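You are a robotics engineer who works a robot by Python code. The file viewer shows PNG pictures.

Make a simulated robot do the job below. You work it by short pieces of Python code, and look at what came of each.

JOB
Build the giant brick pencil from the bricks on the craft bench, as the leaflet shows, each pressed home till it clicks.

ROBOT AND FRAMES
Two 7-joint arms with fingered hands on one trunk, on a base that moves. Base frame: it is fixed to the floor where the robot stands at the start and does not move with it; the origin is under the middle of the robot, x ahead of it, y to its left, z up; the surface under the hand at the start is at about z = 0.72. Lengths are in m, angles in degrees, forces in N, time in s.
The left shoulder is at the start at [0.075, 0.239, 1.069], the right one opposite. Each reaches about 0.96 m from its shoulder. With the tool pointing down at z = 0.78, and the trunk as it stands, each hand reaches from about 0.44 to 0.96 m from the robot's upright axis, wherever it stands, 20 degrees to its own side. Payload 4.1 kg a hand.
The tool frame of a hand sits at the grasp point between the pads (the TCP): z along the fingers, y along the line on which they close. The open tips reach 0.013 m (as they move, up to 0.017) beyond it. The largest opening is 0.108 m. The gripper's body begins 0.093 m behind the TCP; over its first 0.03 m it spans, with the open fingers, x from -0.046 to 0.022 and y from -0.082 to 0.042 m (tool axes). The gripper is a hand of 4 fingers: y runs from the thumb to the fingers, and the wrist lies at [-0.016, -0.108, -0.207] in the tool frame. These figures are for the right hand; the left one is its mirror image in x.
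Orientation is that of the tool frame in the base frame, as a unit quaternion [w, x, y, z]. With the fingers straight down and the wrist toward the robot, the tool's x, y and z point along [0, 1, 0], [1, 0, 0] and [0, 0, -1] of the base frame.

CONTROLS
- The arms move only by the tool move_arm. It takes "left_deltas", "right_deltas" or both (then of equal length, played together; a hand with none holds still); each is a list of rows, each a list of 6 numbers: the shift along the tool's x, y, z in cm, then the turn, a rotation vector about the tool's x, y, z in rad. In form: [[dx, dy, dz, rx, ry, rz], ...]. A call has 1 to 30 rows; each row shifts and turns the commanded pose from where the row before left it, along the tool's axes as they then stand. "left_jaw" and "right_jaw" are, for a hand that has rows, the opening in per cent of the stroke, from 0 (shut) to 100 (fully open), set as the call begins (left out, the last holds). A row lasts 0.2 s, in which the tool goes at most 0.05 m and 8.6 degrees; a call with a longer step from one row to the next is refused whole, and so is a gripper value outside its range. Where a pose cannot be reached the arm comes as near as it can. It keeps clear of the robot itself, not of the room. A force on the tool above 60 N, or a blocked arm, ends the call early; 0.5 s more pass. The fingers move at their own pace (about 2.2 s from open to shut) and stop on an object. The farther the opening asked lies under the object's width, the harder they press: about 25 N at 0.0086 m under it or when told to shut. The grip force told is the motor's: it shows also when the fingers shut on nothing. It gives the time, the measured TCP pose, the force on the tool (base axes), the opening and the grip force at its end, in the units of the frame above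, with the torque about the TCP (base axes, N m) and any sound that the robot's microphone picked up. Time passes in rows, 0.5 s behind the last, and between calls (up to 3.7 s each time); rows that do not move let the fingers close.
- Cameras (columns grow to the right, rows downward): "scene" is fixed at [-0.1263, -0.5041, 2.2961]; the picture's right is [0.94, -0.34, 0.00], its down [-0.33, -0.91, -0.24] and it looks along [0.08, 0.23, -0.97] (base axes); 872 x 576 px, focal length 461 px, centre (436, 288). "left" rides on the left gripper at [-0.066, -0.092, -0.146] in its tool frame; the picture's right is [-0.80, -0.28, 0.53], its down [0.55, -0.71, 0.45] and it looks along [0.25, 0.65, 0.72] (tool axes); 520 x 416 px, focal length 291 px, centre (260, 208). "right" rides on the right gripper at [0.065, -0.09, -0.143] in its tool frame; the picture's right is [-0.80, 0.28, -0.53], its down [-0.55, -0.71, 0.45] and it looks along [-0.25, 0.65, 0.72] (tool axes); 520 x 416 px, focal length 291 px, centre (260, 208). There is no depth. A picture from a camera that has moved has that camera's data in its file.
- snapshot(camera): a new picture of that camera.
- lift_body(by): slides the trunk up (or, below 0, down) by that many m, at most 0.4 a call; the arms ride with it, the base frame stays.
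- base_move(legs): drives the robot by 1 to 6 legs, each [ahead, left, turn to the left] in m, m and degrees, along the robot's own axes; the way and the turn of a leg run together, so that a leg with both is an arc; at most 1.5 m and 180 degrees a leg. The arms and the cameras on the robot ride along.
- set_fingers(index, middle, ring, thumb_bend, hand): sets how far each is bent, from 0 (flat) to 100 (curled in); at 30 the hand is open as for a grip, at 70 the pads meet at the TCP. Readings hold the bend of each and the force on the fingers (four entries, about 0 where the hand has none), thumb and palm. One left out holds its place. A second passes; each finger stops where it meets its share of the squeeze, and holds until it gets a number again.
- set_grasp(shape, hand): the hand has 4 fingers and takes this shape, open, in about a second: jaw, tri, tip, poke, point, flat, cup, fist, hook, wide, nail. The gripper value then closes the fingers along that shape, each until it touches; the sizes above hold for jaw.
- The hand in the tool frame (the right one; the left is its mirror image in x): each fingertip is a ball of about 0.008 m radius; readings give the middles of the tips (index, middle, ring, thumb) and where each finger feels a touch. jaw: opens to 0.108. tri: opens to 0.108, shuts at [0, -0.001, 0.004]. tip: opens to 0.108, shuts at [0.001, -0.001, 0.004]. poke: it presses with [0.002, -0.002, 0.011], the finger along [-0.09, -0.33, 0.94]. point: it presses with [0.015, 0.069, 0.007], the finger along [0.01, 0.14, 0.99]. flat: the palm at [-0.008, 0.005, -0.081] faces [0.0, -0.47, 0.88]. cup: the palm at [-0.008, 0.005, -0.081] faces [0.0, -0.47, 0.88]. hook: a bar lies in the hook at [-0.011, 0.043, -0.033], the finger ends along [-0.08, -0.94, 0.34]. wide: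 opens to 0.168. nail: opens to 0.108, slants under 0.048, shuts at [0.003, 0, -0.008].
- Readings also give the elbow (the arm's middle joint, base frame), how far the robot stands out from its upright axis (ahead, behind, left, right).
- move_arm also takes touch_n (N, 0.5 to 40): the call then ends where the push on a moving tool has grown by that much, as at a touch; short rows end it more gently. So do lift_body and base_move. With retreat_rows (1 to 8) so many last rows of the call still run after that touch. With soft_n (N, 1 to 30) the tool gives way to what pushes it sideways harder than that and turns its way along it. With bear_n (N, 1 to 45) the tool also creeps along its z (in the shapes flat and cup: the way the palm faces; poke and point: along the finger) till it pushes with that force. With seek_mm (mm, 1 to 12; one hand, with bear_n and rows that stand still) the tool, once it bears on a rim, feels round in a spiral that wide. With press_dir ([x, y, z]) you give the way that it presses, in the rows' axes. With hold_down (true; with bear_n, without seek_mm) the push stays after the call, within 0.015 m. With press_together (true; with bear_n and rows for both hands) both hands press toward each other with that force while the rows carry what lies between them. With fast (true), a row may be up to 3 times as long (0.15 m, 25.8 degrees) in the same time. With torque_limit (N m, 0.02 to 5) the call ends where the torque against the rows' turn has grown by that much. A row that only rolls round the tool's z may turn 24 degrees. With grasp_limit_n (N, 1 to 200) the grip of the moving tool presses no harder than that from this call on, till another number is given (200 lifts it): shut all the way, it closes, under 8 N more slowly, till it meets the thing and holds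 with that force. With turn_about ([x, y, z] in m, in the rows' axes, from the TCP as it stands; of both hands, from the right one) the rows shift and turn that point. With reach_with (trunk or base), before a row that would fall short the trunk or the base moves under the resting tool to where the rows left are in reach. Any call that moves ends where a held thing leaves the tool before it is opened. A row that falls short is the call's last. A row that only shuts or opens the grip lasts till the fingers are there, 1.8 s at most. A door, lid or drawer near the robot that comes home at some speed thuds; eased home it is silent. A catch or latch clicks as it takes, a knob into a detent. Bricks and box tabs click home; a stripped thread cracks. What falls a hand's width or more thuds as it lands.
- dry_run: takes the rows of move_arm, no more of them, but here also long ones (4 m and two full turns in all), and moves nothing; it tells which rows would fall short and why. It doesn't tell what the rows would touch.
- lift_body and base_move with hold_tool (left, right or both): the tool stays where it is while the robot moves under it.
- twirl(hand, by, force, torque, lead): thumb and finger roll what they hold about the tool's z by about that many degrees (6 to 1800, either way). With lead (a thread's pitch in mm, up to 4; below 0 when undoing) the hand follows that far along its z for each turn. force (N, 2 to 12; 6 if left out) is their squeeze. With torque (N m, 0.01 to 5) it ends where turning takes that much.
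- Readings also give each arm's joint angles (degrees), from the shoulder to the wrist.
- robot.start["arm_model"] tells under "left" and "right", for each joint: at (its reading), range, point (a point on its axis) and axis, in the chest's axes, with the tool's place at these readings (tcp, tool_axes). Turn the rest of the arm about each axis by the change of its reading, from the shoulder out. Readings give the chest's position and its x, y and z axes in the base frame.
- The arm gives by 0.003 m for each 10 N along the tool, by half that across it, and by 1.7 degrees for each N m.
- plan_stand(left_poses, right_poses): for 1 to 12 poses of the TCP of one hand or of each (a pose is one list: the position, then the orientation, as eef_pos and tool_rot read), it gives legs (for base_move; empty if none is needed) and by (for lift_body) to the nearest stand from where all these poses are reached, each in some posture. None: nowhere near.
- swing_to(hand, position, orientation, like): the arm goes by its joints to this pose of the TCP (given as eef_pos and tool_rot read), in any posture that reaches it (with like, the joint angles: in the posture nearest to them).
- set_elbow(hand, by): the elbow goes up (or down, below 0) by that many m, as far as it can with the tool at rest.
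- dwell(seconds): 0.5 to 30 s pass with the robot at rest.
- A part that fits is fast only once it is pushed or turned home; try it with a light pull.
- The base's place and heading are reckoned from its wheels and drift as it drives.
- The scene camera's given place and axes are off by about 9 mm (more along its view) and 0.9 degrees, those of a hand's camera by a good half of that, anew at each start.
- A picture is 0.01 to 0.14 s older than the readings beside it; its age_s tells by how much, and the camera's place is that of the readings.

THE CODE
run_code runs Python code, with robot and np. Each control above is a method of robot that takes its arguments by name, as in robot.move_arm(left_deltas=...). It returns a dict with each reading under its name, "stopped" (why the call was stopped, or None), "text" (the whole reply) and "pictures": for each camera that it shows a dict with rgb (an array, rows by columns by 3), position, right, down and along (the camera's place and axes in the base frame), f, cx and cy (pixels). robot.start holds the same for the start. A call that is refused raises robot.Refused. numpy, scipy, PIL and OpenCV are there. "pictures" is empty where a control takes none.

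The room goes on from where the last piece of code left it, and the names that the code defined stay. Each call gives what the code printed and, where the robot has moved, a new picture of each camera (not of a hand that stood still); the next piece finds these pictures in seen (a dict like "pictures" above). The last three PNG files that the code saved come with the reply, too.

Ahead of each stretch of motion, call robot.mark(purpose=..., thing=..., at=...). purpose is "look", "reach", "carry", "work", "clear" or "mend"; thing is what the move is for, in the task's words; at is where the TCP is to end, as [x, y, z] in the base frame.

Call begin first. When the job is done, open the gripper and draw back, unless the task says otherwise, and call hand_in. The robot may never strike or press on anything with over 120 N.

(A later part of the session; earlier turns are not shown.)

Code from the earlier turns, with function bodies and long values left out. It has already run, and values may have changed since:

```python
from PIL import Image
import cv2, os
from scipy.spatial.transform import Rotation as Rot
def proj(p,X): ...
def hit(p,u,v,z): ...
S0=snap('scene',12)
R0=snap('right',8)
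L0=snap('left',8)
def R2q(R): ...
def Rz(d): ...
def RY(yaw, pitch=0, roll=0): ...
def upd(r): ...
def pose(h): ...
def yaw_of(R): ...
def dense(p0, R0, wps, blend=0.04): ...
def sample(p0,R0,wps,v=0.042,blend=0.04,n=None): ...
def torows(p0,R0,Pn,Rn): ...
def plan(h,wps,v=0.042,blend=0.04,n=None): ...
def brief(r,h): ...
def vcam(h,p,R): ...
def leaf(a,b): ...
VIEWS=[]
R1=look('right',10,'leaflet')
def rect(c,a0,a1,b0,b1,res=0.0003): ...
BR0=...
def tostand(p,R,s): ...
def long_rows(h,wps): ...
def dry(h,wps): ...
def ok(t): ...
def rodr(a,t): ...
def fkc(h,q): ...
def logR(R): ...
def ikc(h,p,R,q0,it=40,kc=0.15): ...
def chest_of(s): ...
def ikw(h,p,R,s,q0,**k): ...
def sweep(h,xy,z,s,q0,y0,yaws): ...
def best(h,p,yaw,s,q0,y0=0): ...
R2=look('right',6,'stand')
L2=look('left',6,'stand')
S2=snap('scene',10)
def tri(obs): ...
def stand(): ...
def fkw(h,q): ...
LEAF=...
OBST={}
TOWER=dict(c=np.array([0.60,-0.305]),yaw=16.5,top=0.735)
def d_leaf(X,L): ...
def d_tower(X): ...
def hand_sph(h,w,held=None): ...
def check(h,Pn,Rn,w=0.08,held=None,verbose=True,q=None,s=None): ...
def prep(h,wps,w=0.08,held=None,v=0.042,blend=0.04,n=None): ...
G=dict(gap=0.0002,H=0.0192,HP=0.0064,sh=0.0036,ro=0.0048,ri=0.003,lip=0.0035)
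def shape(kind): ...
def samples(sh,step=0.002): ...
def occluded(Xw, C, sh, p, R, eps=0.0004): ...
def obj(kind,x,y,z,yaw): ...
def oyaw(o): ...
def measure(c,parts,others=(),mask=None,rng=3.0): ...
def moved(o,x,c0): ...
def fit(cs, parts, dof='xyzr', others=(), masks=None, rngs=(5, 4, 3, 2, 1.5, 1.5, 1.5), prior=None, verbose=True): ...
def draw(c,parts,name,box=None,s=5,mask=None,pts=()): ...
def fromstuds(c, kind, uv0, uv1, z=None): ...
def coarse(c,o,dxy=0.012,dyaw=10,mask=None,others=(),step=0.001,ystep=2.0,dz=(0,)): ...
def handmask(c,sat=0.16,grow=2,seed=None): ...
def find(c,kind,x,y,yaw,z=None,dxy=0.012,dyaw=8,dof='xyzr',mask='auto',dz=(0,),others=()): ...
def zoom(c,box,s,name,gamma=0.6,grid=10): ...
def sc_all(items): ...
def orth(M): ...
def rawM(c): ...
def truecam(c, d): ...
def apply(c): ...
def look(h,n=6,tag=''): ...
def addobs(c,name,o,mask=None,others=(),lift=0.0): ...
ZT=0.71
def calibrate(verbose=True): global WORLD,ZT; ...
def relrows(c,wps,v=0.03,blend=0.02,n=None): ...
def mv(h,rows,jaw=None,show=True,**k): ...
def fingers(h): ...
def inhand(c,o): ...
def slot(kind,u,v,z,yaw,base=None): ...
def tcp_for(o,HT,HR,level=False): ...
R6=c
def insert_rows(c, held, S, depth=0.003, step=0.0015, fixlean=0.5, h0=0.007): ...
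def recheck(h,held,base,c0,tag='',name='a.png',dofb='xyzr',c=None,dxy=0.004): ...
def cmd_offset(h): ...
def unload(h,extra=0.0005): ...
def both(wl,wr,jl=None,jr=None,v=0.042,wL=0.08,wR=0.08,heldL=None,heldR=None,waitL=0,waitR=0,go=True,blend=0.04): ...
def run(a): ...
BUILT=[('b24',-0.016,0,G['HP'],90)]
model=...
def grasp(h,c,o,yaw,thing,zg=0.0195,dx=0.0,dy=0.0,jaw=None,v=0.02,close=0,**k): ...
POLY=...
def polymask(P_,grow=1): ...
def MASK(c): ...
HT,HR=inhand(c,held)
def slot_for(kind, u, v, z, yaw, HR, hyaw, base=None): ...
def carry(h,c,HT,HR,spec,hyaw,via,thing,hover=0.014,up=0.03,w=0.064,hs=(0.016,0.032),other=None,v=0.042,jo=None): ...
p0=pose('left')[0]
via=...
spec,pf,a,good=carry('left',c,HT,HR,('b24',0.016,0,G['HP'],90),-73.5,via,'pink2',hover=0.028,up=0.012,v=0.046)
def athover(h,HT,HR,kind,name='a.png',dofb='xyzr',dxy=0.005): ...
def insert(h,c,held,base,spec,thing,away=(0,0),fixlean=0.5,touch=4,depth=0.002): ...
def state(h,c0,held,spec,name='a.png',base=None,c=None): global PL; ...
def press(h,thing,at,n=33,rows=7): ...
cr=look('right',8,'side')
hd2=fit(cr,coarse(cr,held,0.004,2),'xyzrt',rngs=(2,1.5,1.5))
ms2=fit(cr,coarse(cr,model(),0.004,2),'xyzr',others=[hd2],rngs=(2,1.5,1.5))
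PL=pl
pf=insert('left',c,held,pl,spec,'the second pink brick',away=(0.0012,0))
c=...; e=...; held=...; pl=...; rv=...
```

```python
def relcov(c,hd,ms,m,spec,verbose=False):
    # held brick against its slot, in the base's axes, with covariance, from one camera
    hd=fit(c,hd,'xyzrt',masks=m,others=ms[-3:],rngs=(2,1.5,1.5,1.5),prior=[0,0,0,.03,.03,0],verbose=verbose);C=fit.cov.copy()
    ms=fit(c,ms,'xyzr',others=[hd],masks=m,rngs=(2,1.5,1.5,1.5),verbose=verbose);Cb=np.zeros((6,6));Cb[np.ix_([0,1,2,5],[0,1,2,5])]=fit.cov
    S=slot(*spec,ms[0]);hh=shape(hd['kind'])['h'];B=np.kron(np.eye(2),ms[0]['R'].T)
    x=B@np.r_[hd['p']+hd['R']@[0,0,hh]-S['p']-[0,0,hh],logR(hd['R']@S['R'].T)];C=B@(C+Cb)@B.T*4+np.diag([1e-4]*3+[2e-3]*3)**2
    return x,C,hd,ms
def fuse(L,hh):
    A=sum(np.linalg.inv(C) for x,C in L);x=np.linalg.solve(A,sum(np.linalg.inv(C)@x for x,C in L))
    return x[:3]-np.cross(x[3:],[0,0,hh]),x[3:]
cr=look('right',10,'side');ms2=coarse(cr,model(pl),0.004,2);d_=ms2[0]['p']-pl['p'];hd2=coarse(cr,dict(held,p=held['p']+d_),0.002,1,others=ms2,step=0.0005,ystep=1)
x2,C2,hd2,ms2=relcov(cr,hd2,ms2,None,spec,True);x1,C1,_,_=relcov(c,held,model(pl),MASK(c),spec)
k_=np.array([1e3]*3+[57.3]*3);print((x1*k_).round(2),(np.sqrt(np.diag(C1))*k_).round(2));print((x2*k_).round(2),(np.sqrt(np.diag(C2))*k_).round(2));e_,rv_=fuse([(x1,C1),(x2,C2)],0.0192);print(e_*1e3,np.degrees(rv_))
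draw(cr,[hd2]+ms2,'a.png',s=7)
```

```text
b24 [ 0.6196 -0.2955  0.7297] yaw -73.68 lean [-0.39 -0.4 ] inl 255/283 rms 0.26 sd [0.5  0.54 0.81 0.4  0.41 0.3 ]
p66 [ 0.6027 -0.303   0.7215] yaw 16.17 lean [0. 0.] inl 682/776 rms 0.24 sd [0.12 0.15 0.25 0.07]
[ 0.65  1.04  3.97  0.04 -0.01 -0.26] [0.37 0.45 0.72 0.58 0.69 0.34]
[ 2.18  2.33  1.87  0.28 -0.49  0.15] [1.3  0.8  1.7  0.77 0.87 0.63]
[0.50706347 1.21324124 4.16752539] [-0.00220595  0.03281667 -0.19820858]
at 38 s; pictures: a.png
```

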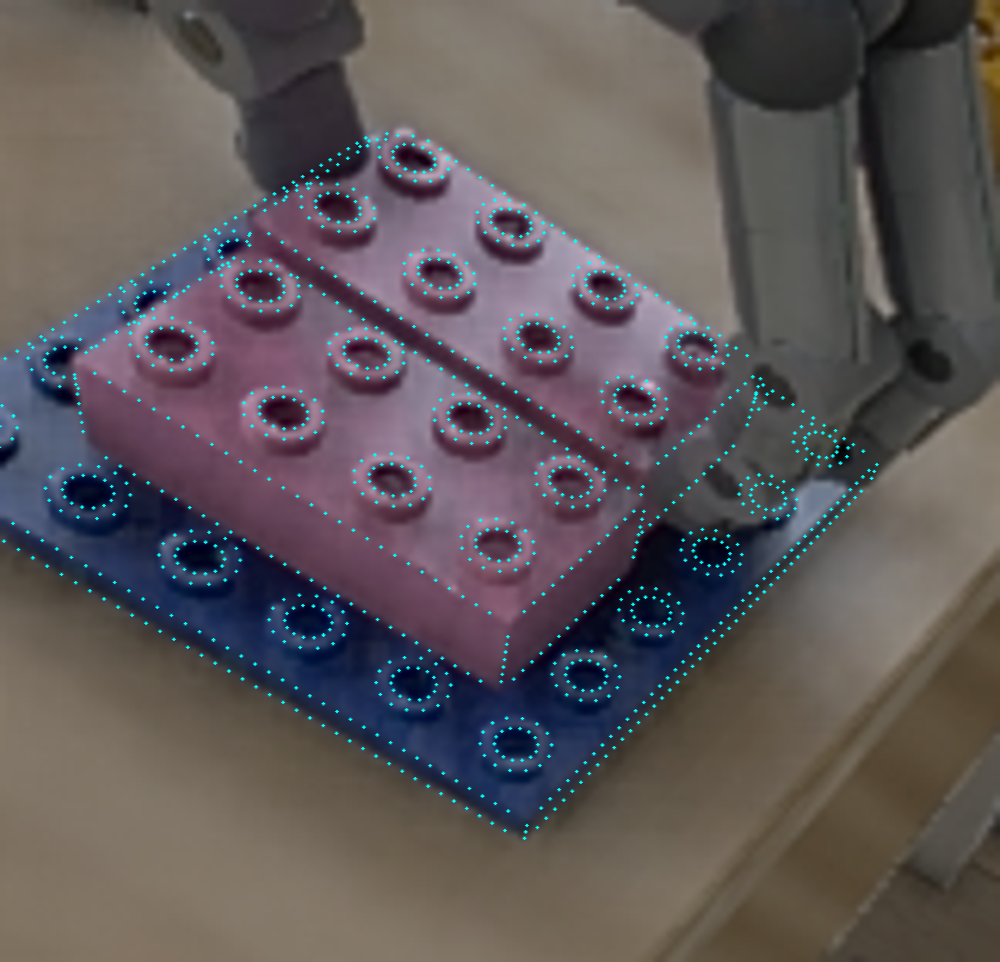

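```python
def nudge(h,c,base,e,rv,touch=4):
    # e (mm) and rv (deg): the brick's offset from its slot in the base's axes
    d=-base['R']@np.array([e[0],e[1],0])/1e3;R=Rz(-rv[2])@c['Rc'];p=c['pc']+d
    Pn=[p+[0,0,z] for z in (0.0006,0.0,-0.0015,-0.003,-0.0045)]
    return mv(h,torows(c['pc'],c['Rc'],Pn,[R]*len(Pn)),touch_n=touch)
r=nudge('left',c,pl,e_*1e3,np.degrees(rv_))
c,held,pl,e,rv=state('left',c,held,spec,base=pl)
if max(abs(e[:2]))<0.9 and e[2]<4.8 and abs(rv[2])<1.5:
    clk=press('left','the second pink brick',pf)
    c,held,pl,e,rv=state('left',c,held,spec,base=pl)
```

```text
left t 39.7 p [ 0.6205 -0.3013  0.7487] yaw -71.9 tilt [-0.1 -0.1] F [0.4, -0.1, 1.3] M [-0.02, 0.04, -0.04] w 0.051 g 25.4 stop stopped in row 5 (left hand): the force on the tool changed by as much as was asked; the commanded pose now lies on the row's line, as far along as the tool got ["left joints allow a turn about the tool's z of: [80.0, -50.0]", "stopped in row 5 (left hand): the force on the tool changed by as much as was asked; the commanded pose now lies on the row's line, as far along as the tool got"]
   q [37.6, 7.2, -57.4, 87.1, 38.2, -60.7, -4.2] elbow [0.3983, 0.0871, 0.9413] chest [0.0787, -0.1506, 1.2363]
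b24 [ 0.6194 -0.2971  0.7301] yaw -74.19 lean [-0.4  -0.04] inl 247/263 rms 0.21 sd [0.23 0.16 0.34 0.27 0.33 0.15]
  in hand [-0.1 -3.7 19. ] z axis [-0.54 -0.  ] x axis angle 92.40
p66 [ 0.6036 -0.3015  0.7205] yaw 15.96 lean [0. 0.] inl 726/840 rms 0.26 sd [0.04 0.04 0.1  0.04]
  off slot mm [ 0.4 -0.2  3.2] deg [-0.1 -0.4 -0.1] pc [ 0.6207 -0.3006  0.7491]
left t 41.6 p [ 0.6203 -0.3029  0.743 ] yaw -72.1 tilt [-0.7  0.2] F [-3.5, 3.0, 32.7] M [-0.03, 0.05, 0.08] w 0.053 g 24.8 stop None ["left joints allow a turn about the tool's z of: [80.0, -40.0]", 'heard: click']
   q [37.4, 6.6, -57.7, 85.2, 38.0, -58.9, -5.1] elbow [0.3956, 0.082, 0.9406] chest [0.0751, -0.1495, 1.2361]
    {'bend': [52.0, 52.0, 100.0, 54.0], 'finger forces': [17.8, 11.7, 0.0, 0.0, 29.5, 0.0], 'fingertips': [[-0.01, 0.0314, 0.0047], [0.009, 0.0325, 0.0035], [0.0274, -0.0044, -0.0715], [0.0036, -0.0409, 0.0033]], 'touch': [[-0.0106, 0.0303, 0.0066], [0.0096, 0.0281, 0.0026], None, [0.0037, -0.0369, 0.0024]]}
b24 [ 0.6198 -0.2981  0.7259] yaw -74.46 lean [-1.23  0.76] inl 220/254 rms 0.28 sd [0.37 0.26 0.52 0.36 0.42 0.19]
  in hand [ 0.9 -4.5 16.7] z axis [-0.7  -0.34] x axis angle 92.73
p66 [ 0.6026 -0.3015  0.7212] yaw 15.88 lean [0. 0.] inl 679/805 rms 0.26 sd [0.04 0.04 0.1  0.04]
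  off slot mm [ 1.5 -1.5 -1.6] deg [-1.1 -1.  -0.3] pc [ 0.6202 -0.3025  0.7427]
at 42 s; pictures: scene, left, a.png
```

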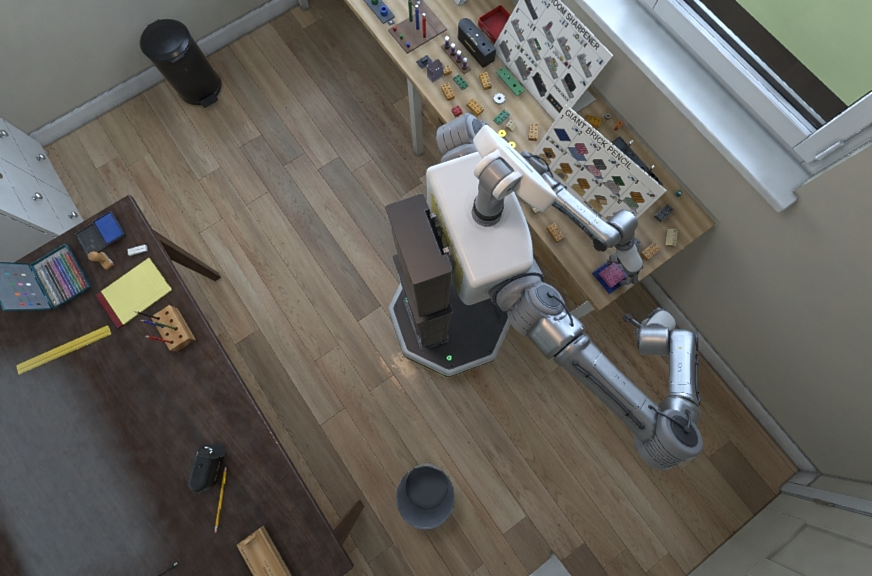

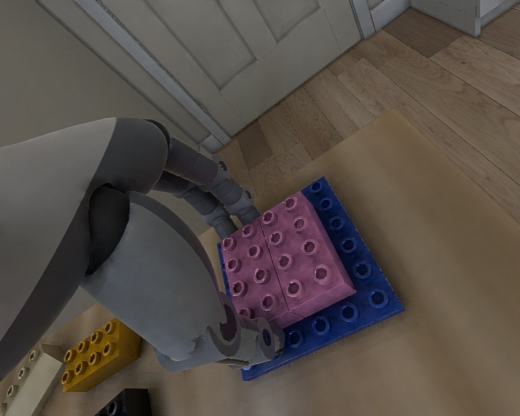

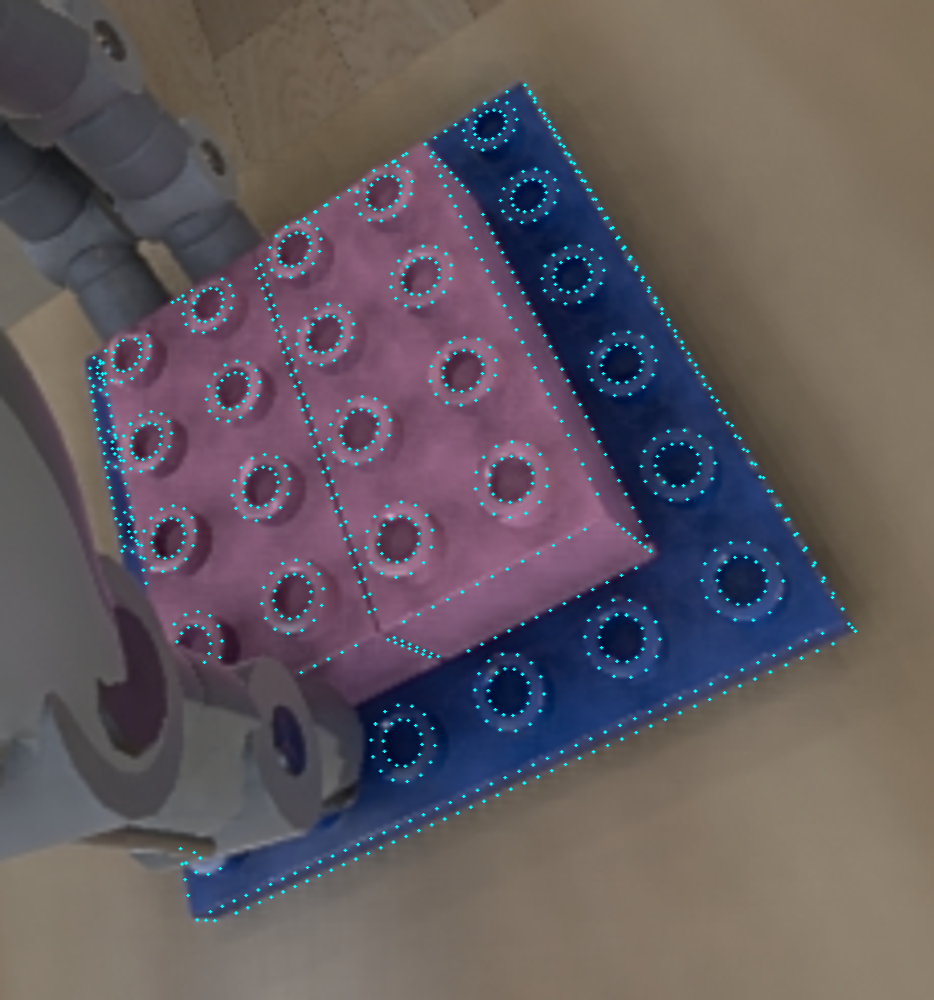

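```python
BUILT.append(spec);PL=dict(pl,p=np.r_[pl['p'][:2],ZT])
OBST.update(spools=(0.45,0.31,0.045,0.765),blue=(0.412,0.172,0.02,0.785),motor=(0.637,0.30,0.014,0.77),box=(0.30,0.69,0.035,0.78),pins=(0.42,0.72,0.055,0.785),housing=(0.53,0.74,0.08,0.79),pencils=(0.32,0.87,0.07,0.83))
robot.mark(purpose='clear',thing='the second pink brick',at=[0.62,-0.30,0.80])
r=unload('left',0.001)
p_,R_=pose('left');hp=np.array([0.385,0.395,0.805])
BACK=lambda p_,R_,z=0.045:[(p_+[0,0,z],R_),((0.585,-0.22,max(0.83,p_[2]+z+0.01)),RY(-73)),((0.525,0.02,0.915),RY(-73)),((0.462,0.19,0.925),RY(-75))]
a,good=both(BACK(p_,R_)+[((0.40,0.36,0.87),RY(-50)),(hp,RY(-44))],None,jl=72,waitL=2,v=0.046,blend=0.03)
if good:
    robot.mark(purpose='reach',thing='the first grey brick',at=list(hp))
    r=run(a)
    c=look('left',8,'gray1');m=handmask(c)
    tg=find(c,'b24',0.388,0.393,46,dxy=0.012,dyaw=8,mask=None);draw(c,[tg],'a.png')
    cr=look('right',6,'park');ms=fit(cr,coarse(cr,model(),0.005,2),'xyzr',rngs=(2,1.5,1.5));draw(cr,ms,'b.png')
```

```text
unload 0.0168
left t 42.5 p [ 0.6198 -0.3014  0.7448] yaw -71.7 tilt [-0.2  0.1] F [0.0, -0.9, 0.5] M [-0.07, -0.02, -0.02] w 0.0521 g 24.5 stop None ["left joints allow a turn about the tool's z of: [80.0, -50.0]"]
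   q [37.3, 7.1, -57.6, 86.5, 37.9, -60.0, -4.6] elbow [0.397, 0.0838, 0.9394] chest [0.0793, -0.1508, 1.2357]
left rows 21 margin (-13, 18) q [ -18.  105.  -33.  109.  163.  -20. -100.] {'hand-pencil': (0.048, 14), 'hand-tower': (0.005, 0), 'hand-spools': (0.029, 20), 'arm-pencil': (0.024, 0)}
rows 23 dry: every row is in reach
left t 49.3 p [0.3873 0.3961 0.8066] yaw -44.2 tilt [0.2 0.2] F [0.7, -0.4, 0.0] M [0.02, 0.03, 0.03] w 0.0776 g 0.1 stop None ["left joints allow a turn about the tool's z of: [170.0, -320.0]"]
   q [-40.1, 68.3, 15.1, 116.3, 95.4, -47.8, -51.1] elbow [0.0038, 0.438, 1.1443] chest [0.0762, -0.1483, 1.2378]
b24 [0.3801 0.391  0.7203] yaw 46.17 lean [0. 0.] inl 345/358 rms 0.19 sd [0.16 0.05 0.31 0.11]
p66 [ 0.6039 -0.3007  0.7205] yaw 15.48 lean [0. 0.] inl 1097/1191 rms 0.23 sd [0.09 0.1  0.18 0.05]
at 49 s; pictures: scene, left, a.png, b.png
```

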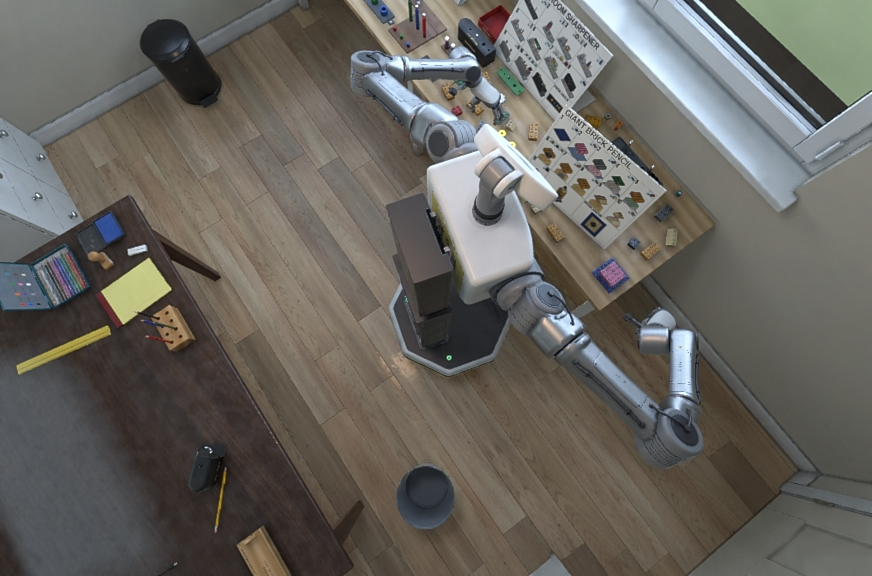

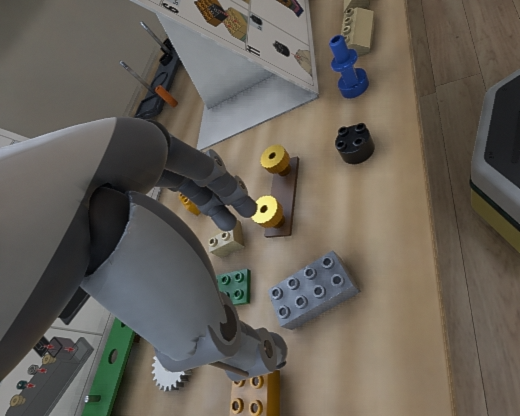

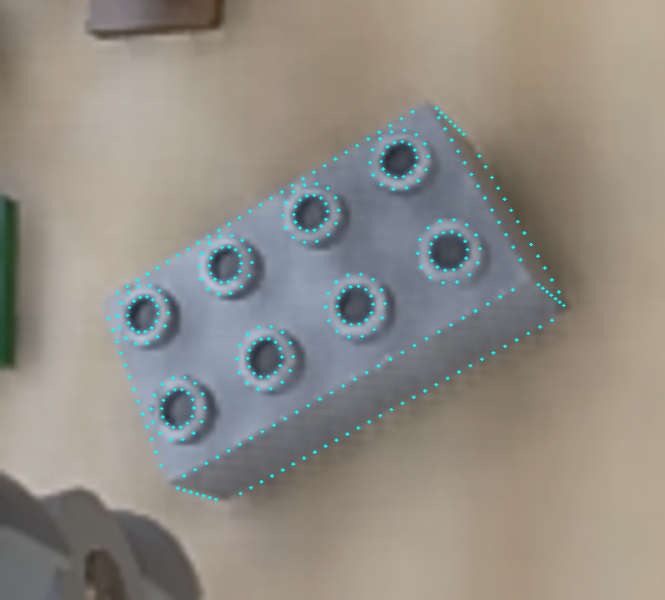

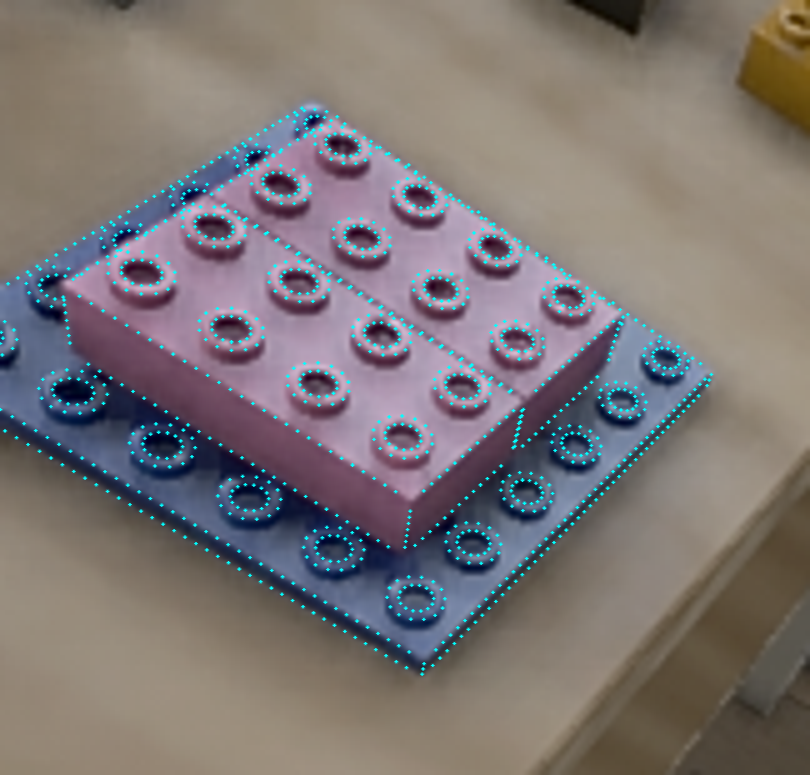

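```python
PL=dict(ms[0],p=np.r_[ms[0]['p'][:2],ZT]);addobs(c,'gray1',tg)
for nm,kind,x,y,yw in (('rnd','rnd',0.387,0.253,0),('oD','b24',0.393,0.492,113)):
    o=find(c,kind,x,y,yw,dxy=0.01,dyaw=45 if kind=='rnd' else 8,mask=m,dof='xyr');WORLD[nm]=BR0[nm]=(o['p'][0],o['p'][1],oyaw(o))
POLY[('left',27)]=[(0,148),(100,116),(160,120),(172,135),(218,160),(250,205),(255,235),(226,245),(205,232),(222,288),(238,290),(268,290),(275,320),(250,335),(200,345),(160,345),(85,287),(0,388)]
try:
    c,held,HT,HR=grasp('left',c,tg,oyaw(tg)-90,'the first grey brick',dx=0.0005,dy=-0.001,jaw=50,zg=0.0198)
except Exception as ex: print(ex);c=VIEWS[-1]
zoom(c,(140,140,330,380),4,'b.png')
```

```text
rnd [0.3847 0.2522 0.7208] yaw 10.42 lean [0. 0.] inl 113/139 rms 0.27 sd [0.1  0.11 0.62]
b24 [0.3911 0.4901 0.7208] yaw 112.45 lean [0. 0.] inl 89/113 rms 0.16 sd [0.11 0.09 0.36]
left t 52.7 p [0.3805 0.3907 0.7415] yaw -43.8 tilt [ 0.2 -0.1] F [0.2, -0.3, -0.1] M [0.0, 0.01, 0.01] w 0.0233 g 24.9 stop None ["left joints allow a turn about the tool's z of: [180.0, -320.0]"]
   q [-34.7, 63.3, 6.1, 110.5, 91.4, -45.6, -54.9] elbow [0.0064, 0.4248, 1.0977] chest [0.0762, -0.1483, 1.2378]
    {'bend': [62.0, 62.0, 99.0, 58.0], 'finger forces': [11.8, 11.3, 0.1, 0.1, 23.1, 0.0], 'fingertips': [[-0.01, 0.0178, 0.0038], [0.0091, 0.0181, 0.0041], [0.027, -0.0078, -0.0652], [0.0016, -0.0232, 0.003]], 'touch': [[-0.0104, 0.0131, 0.004], [0.0083, 0.0128, 0.004], None, [0.0012, -0.0175, 0.0027]]}
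b24 [0.3788 0.3923 0.7202] yaw 45.64 lean [-0.79  0.23] inl 212/227 rms 0.21 sd [0.23 0.07 0.31 0.3  0.28 0.19]
  in hand [-0.3 -3.3 19.7] z axis [-0.52 -0.77] x axis angle 0.71
at 53 s; pictures: scene, left, a.png, b.png
```

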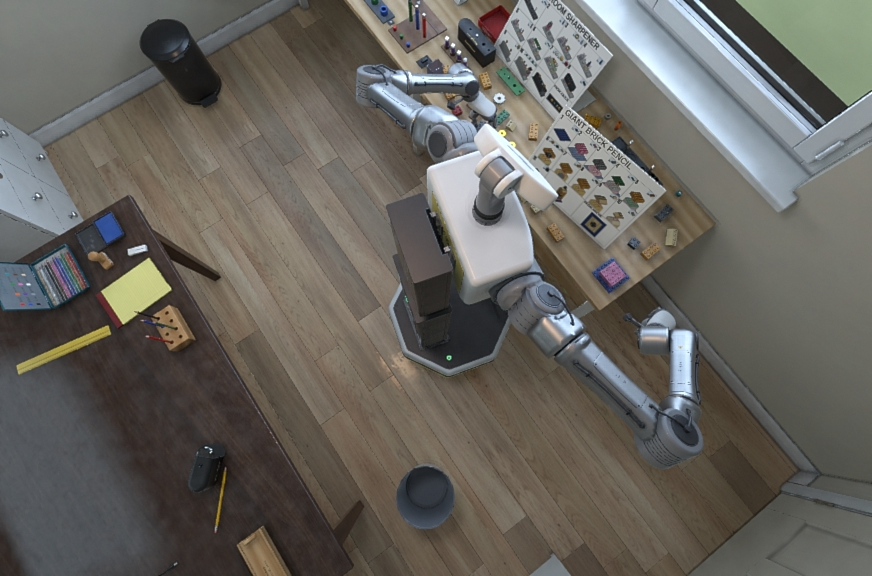

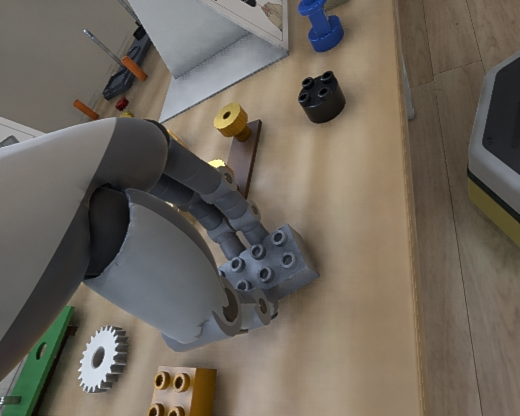

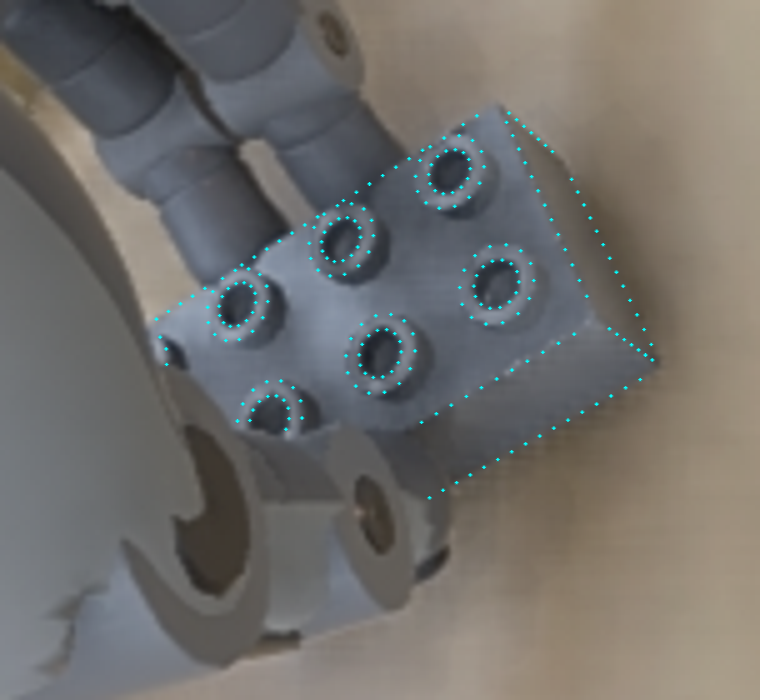

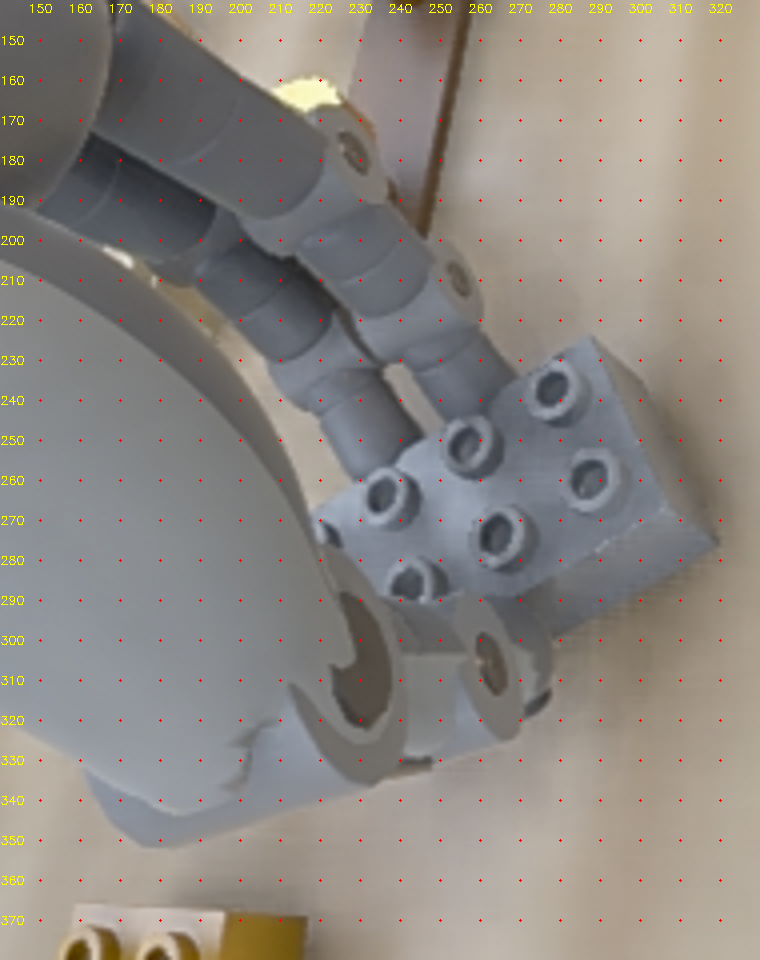

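```python
del POLY[('left',27)]
POLY[('left',22)]=[(0,148),(100,116),(160,120),(176,138),(222,166),(232,170),(240,190),(250,200),(260,208),(262,222),(268,231),(246,246),(230,257),(218,262),(220,274),(238,290),(256,287),(272,286),(279,300),(278,316),(268,326),(232,337),(178,353),(162,335),(85,287),(0,388)]
held=fit(c,held,'xyzrt',masks=MASK(c),rngs=(1.5,1.5,1.5));HT,HR=inhand(c,held)
def fused(h,c,held,base,spec,name=None):
    x1,C1,hd,ms=relcov(c,held,model(base),MASK(c),spec);L=[(x1,C1)];o='right' if h=='left' else 'left'
    if h=='left' and SIDE:
        cr=look(o,8,'side');ms2=coarse(cr,model(ms[0]),0.004,1,others=[hd],ystep=1);d_=ms2[0]['p']-ms[0]['p'];hd2=coarse(cr,dict(hd,p=hd['p']+d_),0.0015,0,others=ms2,step=0.0005)
        x2,C2,hd2,ms2=relcov(cr,hd2,ms2,None,spec);L.append((x2,C2*2))
        if name:draw(cr,[hd2]+ms2,name,s=6)
    e_,rv_=fuse(L,shape(hd['kind'])['h']);print('  fused off slot mm',(e_*1e3).round(2),'deg',np.degrees(rv_).round(1),[ (x[:3]*1e3).round(1).tolist() for x,C in L])
    S=slot(*spec,ms[0]);hd=dict(hd,p=S['p']+ms[0]['R']@e_,R=Rot.from_rotvec(ms[0]['R']@rv_).as_matrix()@S['R'])
    return hd,ms[0],e_*1e3,np.degrees(rv_)
SIDE=True
def seat(h,c,held,pl,spec,thing,away=(0,0),n=33):
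    held,pl,e,rv=fused(h,c,held,pl,spec)
    pf=insert(h,c,held,pl,spec,thing,away=away)
    for k in range(3):
        c,held,pl,e,rv=state(h,c,held,spec,base=pl);held,pl,e,rv=fused(h,c,held,pl,spec)
        if e[2]>6 or max(abs(e[:2]))>3: print('not on the studs as expected');return c,held,pl,False
        if (np.hypot(*e[:2])<0.75 or (e[2]<3.5 and np.hypot(*e[:2])<1.0)) and abs(rv[2])<1.2:
            clk=press(h,thing,pf,n)
            c,held,pl,e,rv=state(h,c,held,spec,base=pl);return c,held,pl,clk
        if k<2:nudge(h,c,pl,e,rv)
    return c,held,pl,False
def FORTH(ztop):
    return [((0.462,0.19,0.925),-76),((0.525,0.02,0.915),-74),((0.585,-0.20,max(0.835,ztop+0.07)),None)]
TOWER.update(c=PL['p'][:2].copy(),yaw=oyaw(PL),top=ZT+G['HP']+G['H']+G['sh'])
p0=pose('left')[0]
spec,pf,a,good=carry('left',c,HT,HR,('b24',0,0.016,G['HP']+G['H'],0),-73.5,[(p0+[0,0,0.06],-44),((0.415,0.34,0.875),-55)]+FORTH(TOWER['top']),'gray1',hover=0.012,up=0.03,v=0.044,w=0.032,hs=(0.032,0.016))
if good:
    robot.mark(purpose='carry',thing='the first grey brick',at=list(pf))
    r=run(a);c,held,pl=athover('left',HT,HR,'b24',name='b.png')
```

```text
b24 [0.3788 0.3923 0.7201] yaw 45.64 lean [-0.76  0.26] inl 202/217 rms 0.20 sd [0.24 0.08 0.33 0.31 0.29 0.19]
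  in hand [-0.3 -3.3 19.7] z axis [-0.48 -0.77] x axis angle 0.71
left rows 22 margin (5, 10) q [ 42.  14. -63.  95.  42. -60.   3.] {'hand-pencil': (0.047, 17), 'hand-tower': (0.01, 21), 'hand-spools': (0.019, 0), 'arm-pencil': (0.042, 21)}
rows 22 dry: every row is in reach
left t 58.4 p [ 0.6028 -0.2881  0.7778] yaw -73.8 tilt [0.1 0. ] F [-0.5, 0.4, -0.2] M [0.03, -0.03, -0.01] w 0.0228 g 25.0 stop None ["left joints allow a turn about the tool's z of: [120.0, -60.0]"]
   q [38.9, 11.5, -59.4, 95.4, 40.0, -63.9, -0.7] elbow [0.4102, 0.1125, 0.9517] chest [0.0793, -0.1508, 1.2361]
b24 [ 0.6012 -0.286   0.7587] yaw 15.26 lean [0.37 0.19] inl 201/225 rms 0.24 sd [0.19 0.19 0.37 0.34 0.29 0.2 ]
  in hand [-0.3 -3.4 19.9] z axis [ 0.41 -0.37] x axis angle 1.04
p66 [ 0.6035 -0.3007  0.7212] yaw 15.69 lean [0. 0.] inl 542/687 rms 0.26 sd [0.06 0.06 0.15 0.05]
  rel to base mm [ 1.7 14.7 37.5] yaw -0.43 pc [ 0.6025 -0.2893  0.7785]
at 58 s; pictures: scene, left, b.png
```

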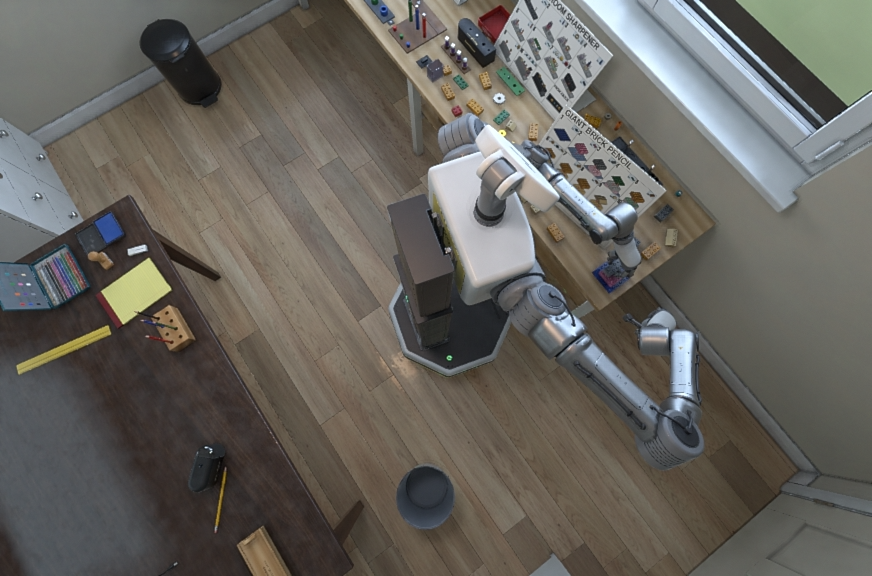

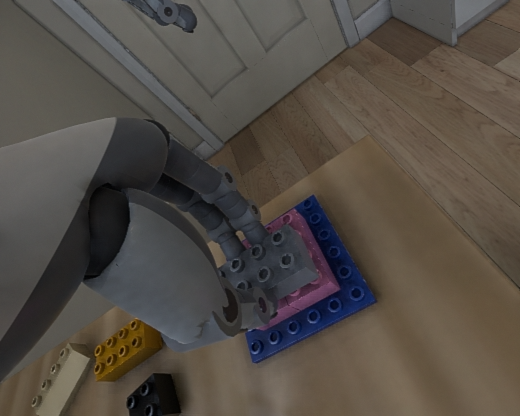

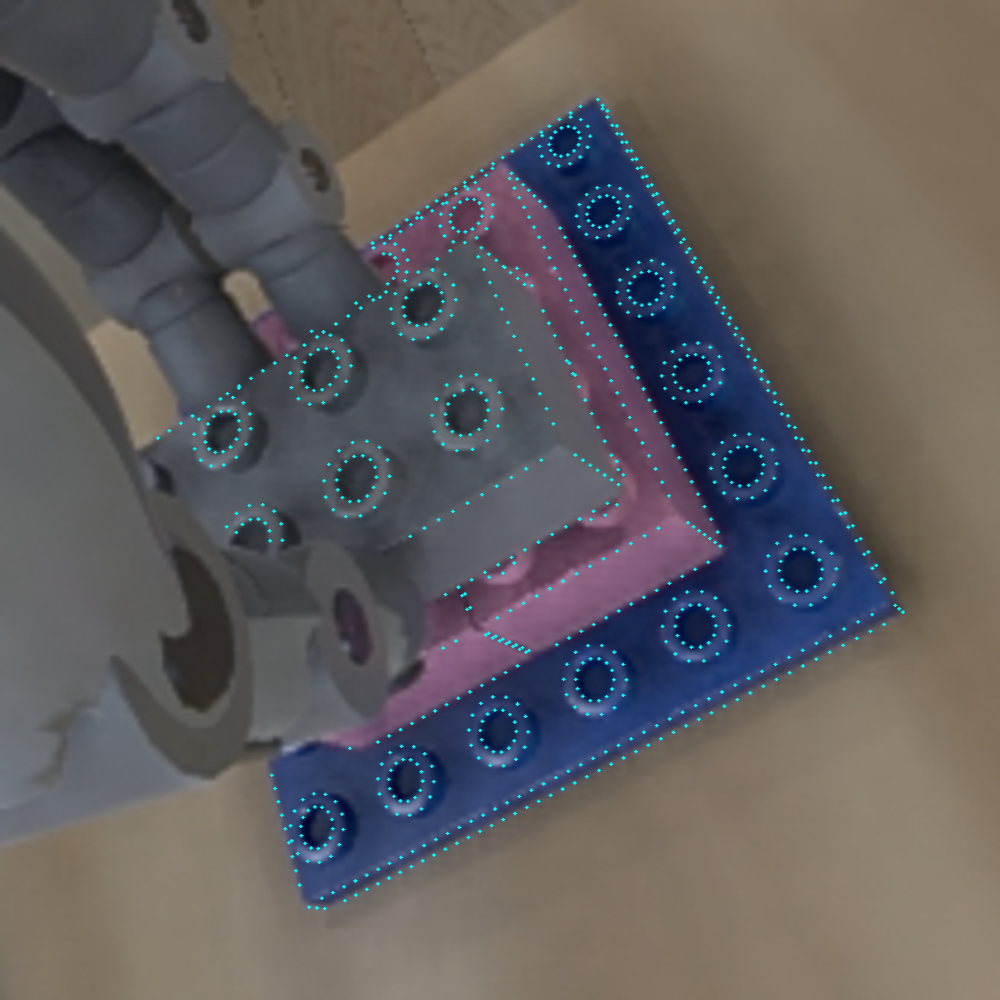

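```python
c,held,pl,clk=seat('left',c,held,pl,spec,'the first grey brick');print('click',clk)
```

```text
fused off slot mm [ 1.53 -0.87 12.48] deg [ 0.   0.5 -0.4] [[1.9, -1.3, 11.9], [2.7, -0.1, 11.3]]
  correction mm [ -1.7   0.4 -12.5] deg [ 0.06 -0.27  0.43]
left t 60.6 p [ 0.6013 -0.2876  0.7717] yaw -73.3 tilt [-0.   0.3] F [-0.6, -0.8, 1.4] M [-0.02, 0.01, -0.02] w 0.0229 g 25.2 stop stopped in row 9 (left hand): the force on the tool changed by as much as was asked; the commanded pose now lies on the row's line, as far along as the tool got ["left joints allow a turn about the tool's z of: [120.0, -60.0]", "stopped in row 9 (left hand): the force on the tool changed by as much as was asked; the commanded pose now lies on the row's line, as far along as the tool got"]
   q [38.0, 11.4, -59.7, 94.9, 38.8, -62.8, -0.7] elbow [0.4005, 0.1111, 0.9448] chest [0.0792, -0.1508, 1.2361]
b24 [ 0.6011 -0.2845  0.7502] yaw 16.49 lean [0.01 0.36] inl 203/219 rms 0.21 sd [0.18 0.18 0.34 0.34 0.27 0.2 ]
  in hand [-0.1 -3.4 19.8] z axis [ 0.46 -0.31] x axis angle 0.17
p66 [ 0.6034 -0.3001  0.7209] yaw 15.62 lean [0. 0.] inl 485/634 rms 0.24 sd [0.06 0.06 0.15 0.05]
  off slot mm [ 2.  -0.4  3.7] deg [-0.3  0.1  0.9] pc [ 0.602  -0.2878  0.7701]
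  fused off slot mm [1.8  0.   4.27] deg [-0.2  0.1  1. ] [[2.0, -0.3, 3.7], [2.9, 1.0, 2.8]]
left t 62.2 p [ 0.6001 -0.289   0.7694] yaw -74.3 tilt [0.1 0.4] F [0.3, 0.7, 0.5] M [0.0, 0.01, 0.02] w 0.0228 g 25.5 stop stopped in row 5 (left hand): the force on the tool changed by as much as was asked; the commanded pose now lies on the row's line, as far along as the tool got ["left joints allow a turn about the tool's z of: [110.0, -60.0]", "stopped in row 5 (left hand): the force on the tool changed by as much as was asked; the commanded pose now lies on the row's line, as far along as the tool got"]
   q [38.2, 11.6, -60.0, 94.8, 39.6, -62.7, -1.6] elbow [0.4068, 0.1098, 0.9489] chest [0.0793, -0.1508, 1.2361]
b24 [ 0.5999 -0.2856  0.7496] yaw 15.65 lean [-0.4   0.31] inl 197/219 rms 0.23 sd [0.19 0.19 0.35 0.33 0.3  0.2 ]
  in hand [ 0.1 -3.4 19.9] z axis [ 0.01 -0.39] x axis angle -0.02
p66 [ 0.6038 -0.3005  0.7213] yaw 15.65 lean [0. 0.] inl 475/616 rms 0.23 sd [0.06 0.06 0.15 0.05]
  off slot mm [ 0.2 -0.7  2.7] deg [-0.4 -0.3  0. ] pc [ 0.6006 -0.289   0.7696]
  fused off slot mm [-0.   -0.25  3.25] deg [-0.2 -0.1 -0.1] [[0.1, -0.5, 2.7], [1.3, 0.8, 1.5]]
left t 64.1 p [ 0.6002 -0.2892  0.7621] yaw -74.4 tilt [-0.5  0.5] F [-2.0, 2.7, 32.6] M [0.0, 0.0, 0.0] w 0.0235 g 25.4 stop None ["left joints allow a turn about the tool's z of: [100.0, -50.0]", 'heard: click']
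   q [37.9, 11.1, -60.3, 93.0, 39.4, -60.8, -2.5] elbow [0.4027, 0.1143, 0.9457] chest [0.0752, -0.1503, 1.2372]
    {'bend': [65.0, 65.0, 100.0, 56.0], 'finger forces': [18.8, 12.7, 0.0, 0.0, 29.4, 0.0], 'fingertips': [[-0.0076, 0.0159, 0.0029], [0.01, 0.0165, 0.0027], [0.0275, -0.005, -0.0712], [0.002, -0.0253, 0.0021]], 'touch': [[-0.009, 0.0125, 0.0073], [0.0098, 0.0108, 0.0028], None, [0.0019, -0.0204, 0.0032]]}
b24 [ 0.6001 -0.2847  0.7465] yaw 15.73 lean [-0.35  0.81] inl 178/204 rms 0.24 sd [0.21 0.2  0.37 0.39 0.3  0.21]
  in hand [ 0.6 -5.5 15.8] z axis [ 0.47 -0.21] x axis angle -0.05
p66 [ 0.6038 -0.2993  0.7218] yaw 15.78 lean [0. 0.] inl 467/590 rms 0.25 sd [0.06 0.06 0.14 0.05]
  off slot mm [ 0.4 -0.9 -0.9] deg [-0.9 -0.1 -0.1] pc [ 0.6008 -0.29    0.7624]
click True
at 64 s; pictures: scene, left, a.png
```

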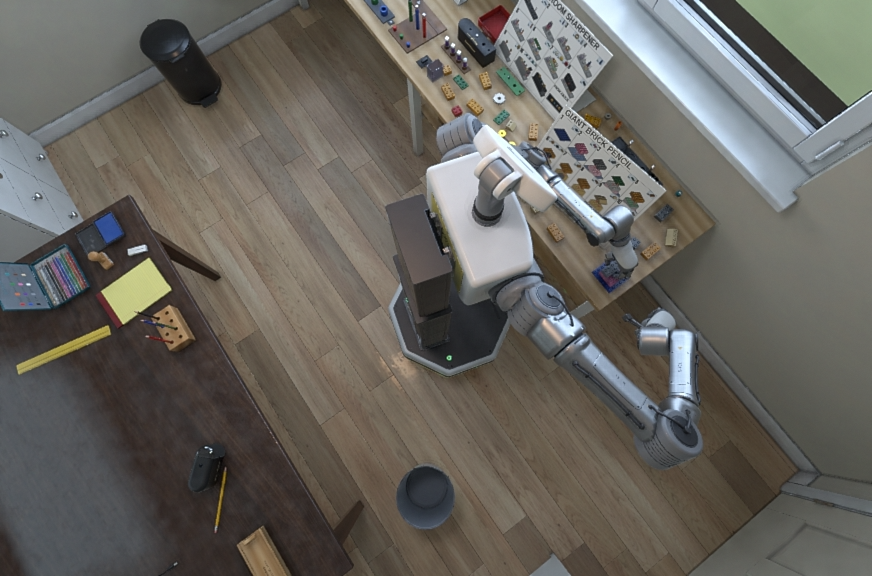

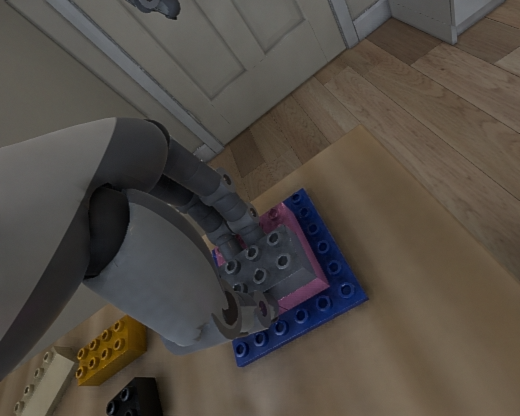

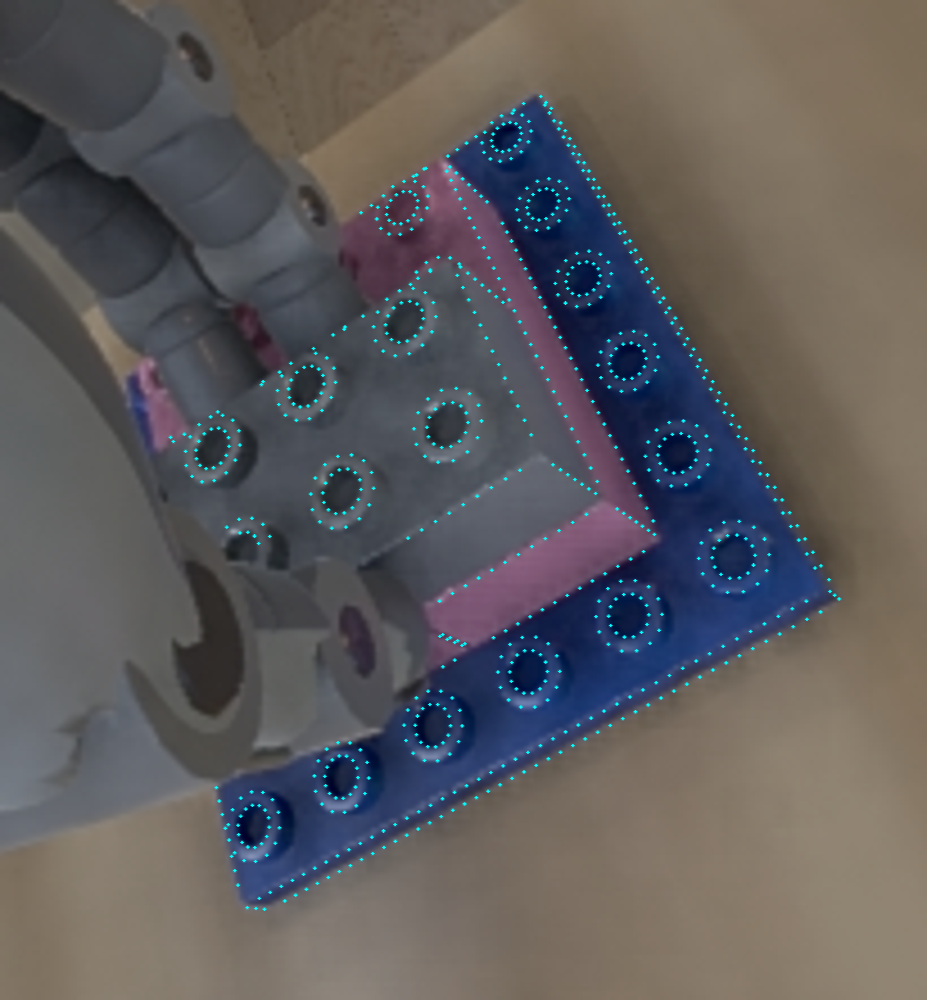

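```python
BUILT.append(spec);PL=dict(pl,p=np.r_[pl['p'][:2],ZT])
robot.mark(purpose='clear',thing='the first grey brick',at=[0.60,-0.289,0.82])
r=unload('left',0.001)
def wrist_frames(h,q,s):
    c_,C=chest_of(s);t,R,pts,ax=fkc(h,q);pts=pts@C.T+c_;ax=ax@C.T
    def closest(p1,a1,p2,a2):
        M=np.array([a1,-a2]).T;x=np.linalg.lstsq(M,p2-p1,rcond=None)[0];return p1+x[0]*a1,p2+x[1]*a2
    w5=closest(pts[5],ax[5],pts[4],ax[4]);w7=closest(pts[5],ax[5],pts[6],ax[6])
    return C@t+c_,C@R,pts,ax,w5,w7
t,R,pts,ax,w5,w7=wrist_frames('right',np.radians(robot.start['right_joint angles']),(0,0,0,0))
print('j5 on j6',(w5[0]-pts[5])@ax[5],np.linalg.norm(w5[0]-w5[1]),'j7 on j6',(w7[0]-pts[5])@ax[5],np.linalg.norm(w7[0]-w7[1]),'in tool',R.T@(w7[0]-t),R.T@(pts[6]-t),R.T@ax[6])
def overlay(S,h,q,s,box,name,sc=7):
    t,R,pts,ax,w5,w7=wrist_frames(h,q,s);im=zoom(S,box,sc,None,gamma=1,grid=0)
    def dot(X,col,rad=3):
        u,v=proj(S,X)[0];cv2.circle(im,(int((u-box[0])*sc),int((v-box[1])*sc)),rad,col,-1)
    for k in range(-5,6):dot(w7[0]+0.02*k*ax[5],(255,0,0) if k>0 else (255,128,0),6 if k==0 else 3)
    for k in range(0,15):dot(w5[0]+0.02*k*ax[4],(0,255,0))
    for k in range(0,10):dot(w7[0]-0.02*k*ax[6],(0,0,255))
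    dot(pts[3],(255,0,255),6);print('px per cm',sc*S['f']*0.01/((w7[0]-S['position'])@S['along']),ax[5])
    return im
A=overlay(S0,'right',np.radians(robot.start['right_joint angles']),(0,0,0,0),(585,140,690,340),'',5)
B=overlay(S2,'right',np.radians([77.7,50.9,-61.9,128.7,-132.9,71.5,-113.0]),(0.076,-0.1486,0,0.1687),(590,165,750,365),'',5)
Image.fromarray(np.hstack([A,B])).save('a.png')
```

```text
unload 0.0165
left t 65.0 p [ 0.6002 -0.2882  0.7635] yaw -74.5 tilt [-0.4  0.1] F [0.0, -1.1, 1.2] M [-0.1, -0.06, -0.02] w 0.0222 g 24.8 stop None ["left joints allow a turn about the tool's z of: [110.0, -60.0]"]
   q [37.8, 11.5, -60.1, 94.2, 39.6, -61.7, -2.0] elbow [0.3984, 0.1111, 0.9443] chest [0.0794, -0.1502, 1.2361]
j5 on j6 -0.06522017338834422 1.218539439215289e-05 j7 on j6 -1.8421145596344875e-05 2.769389741767689e-05 in tool [-0.01613827 -0.11118865 -0.20956334] [-0.01616213 -0.07805193 -0.16556383] [0.00001438 0.60177458 0.79866598]
px per cm 20.150112966458877 [-0.70688233  0.45751864 -0.53943866]
px per cm 20.425365416862114 [-0.68116334  0.03477293 -0.73130524]
at 65 s; pictures: scene, a.png
```

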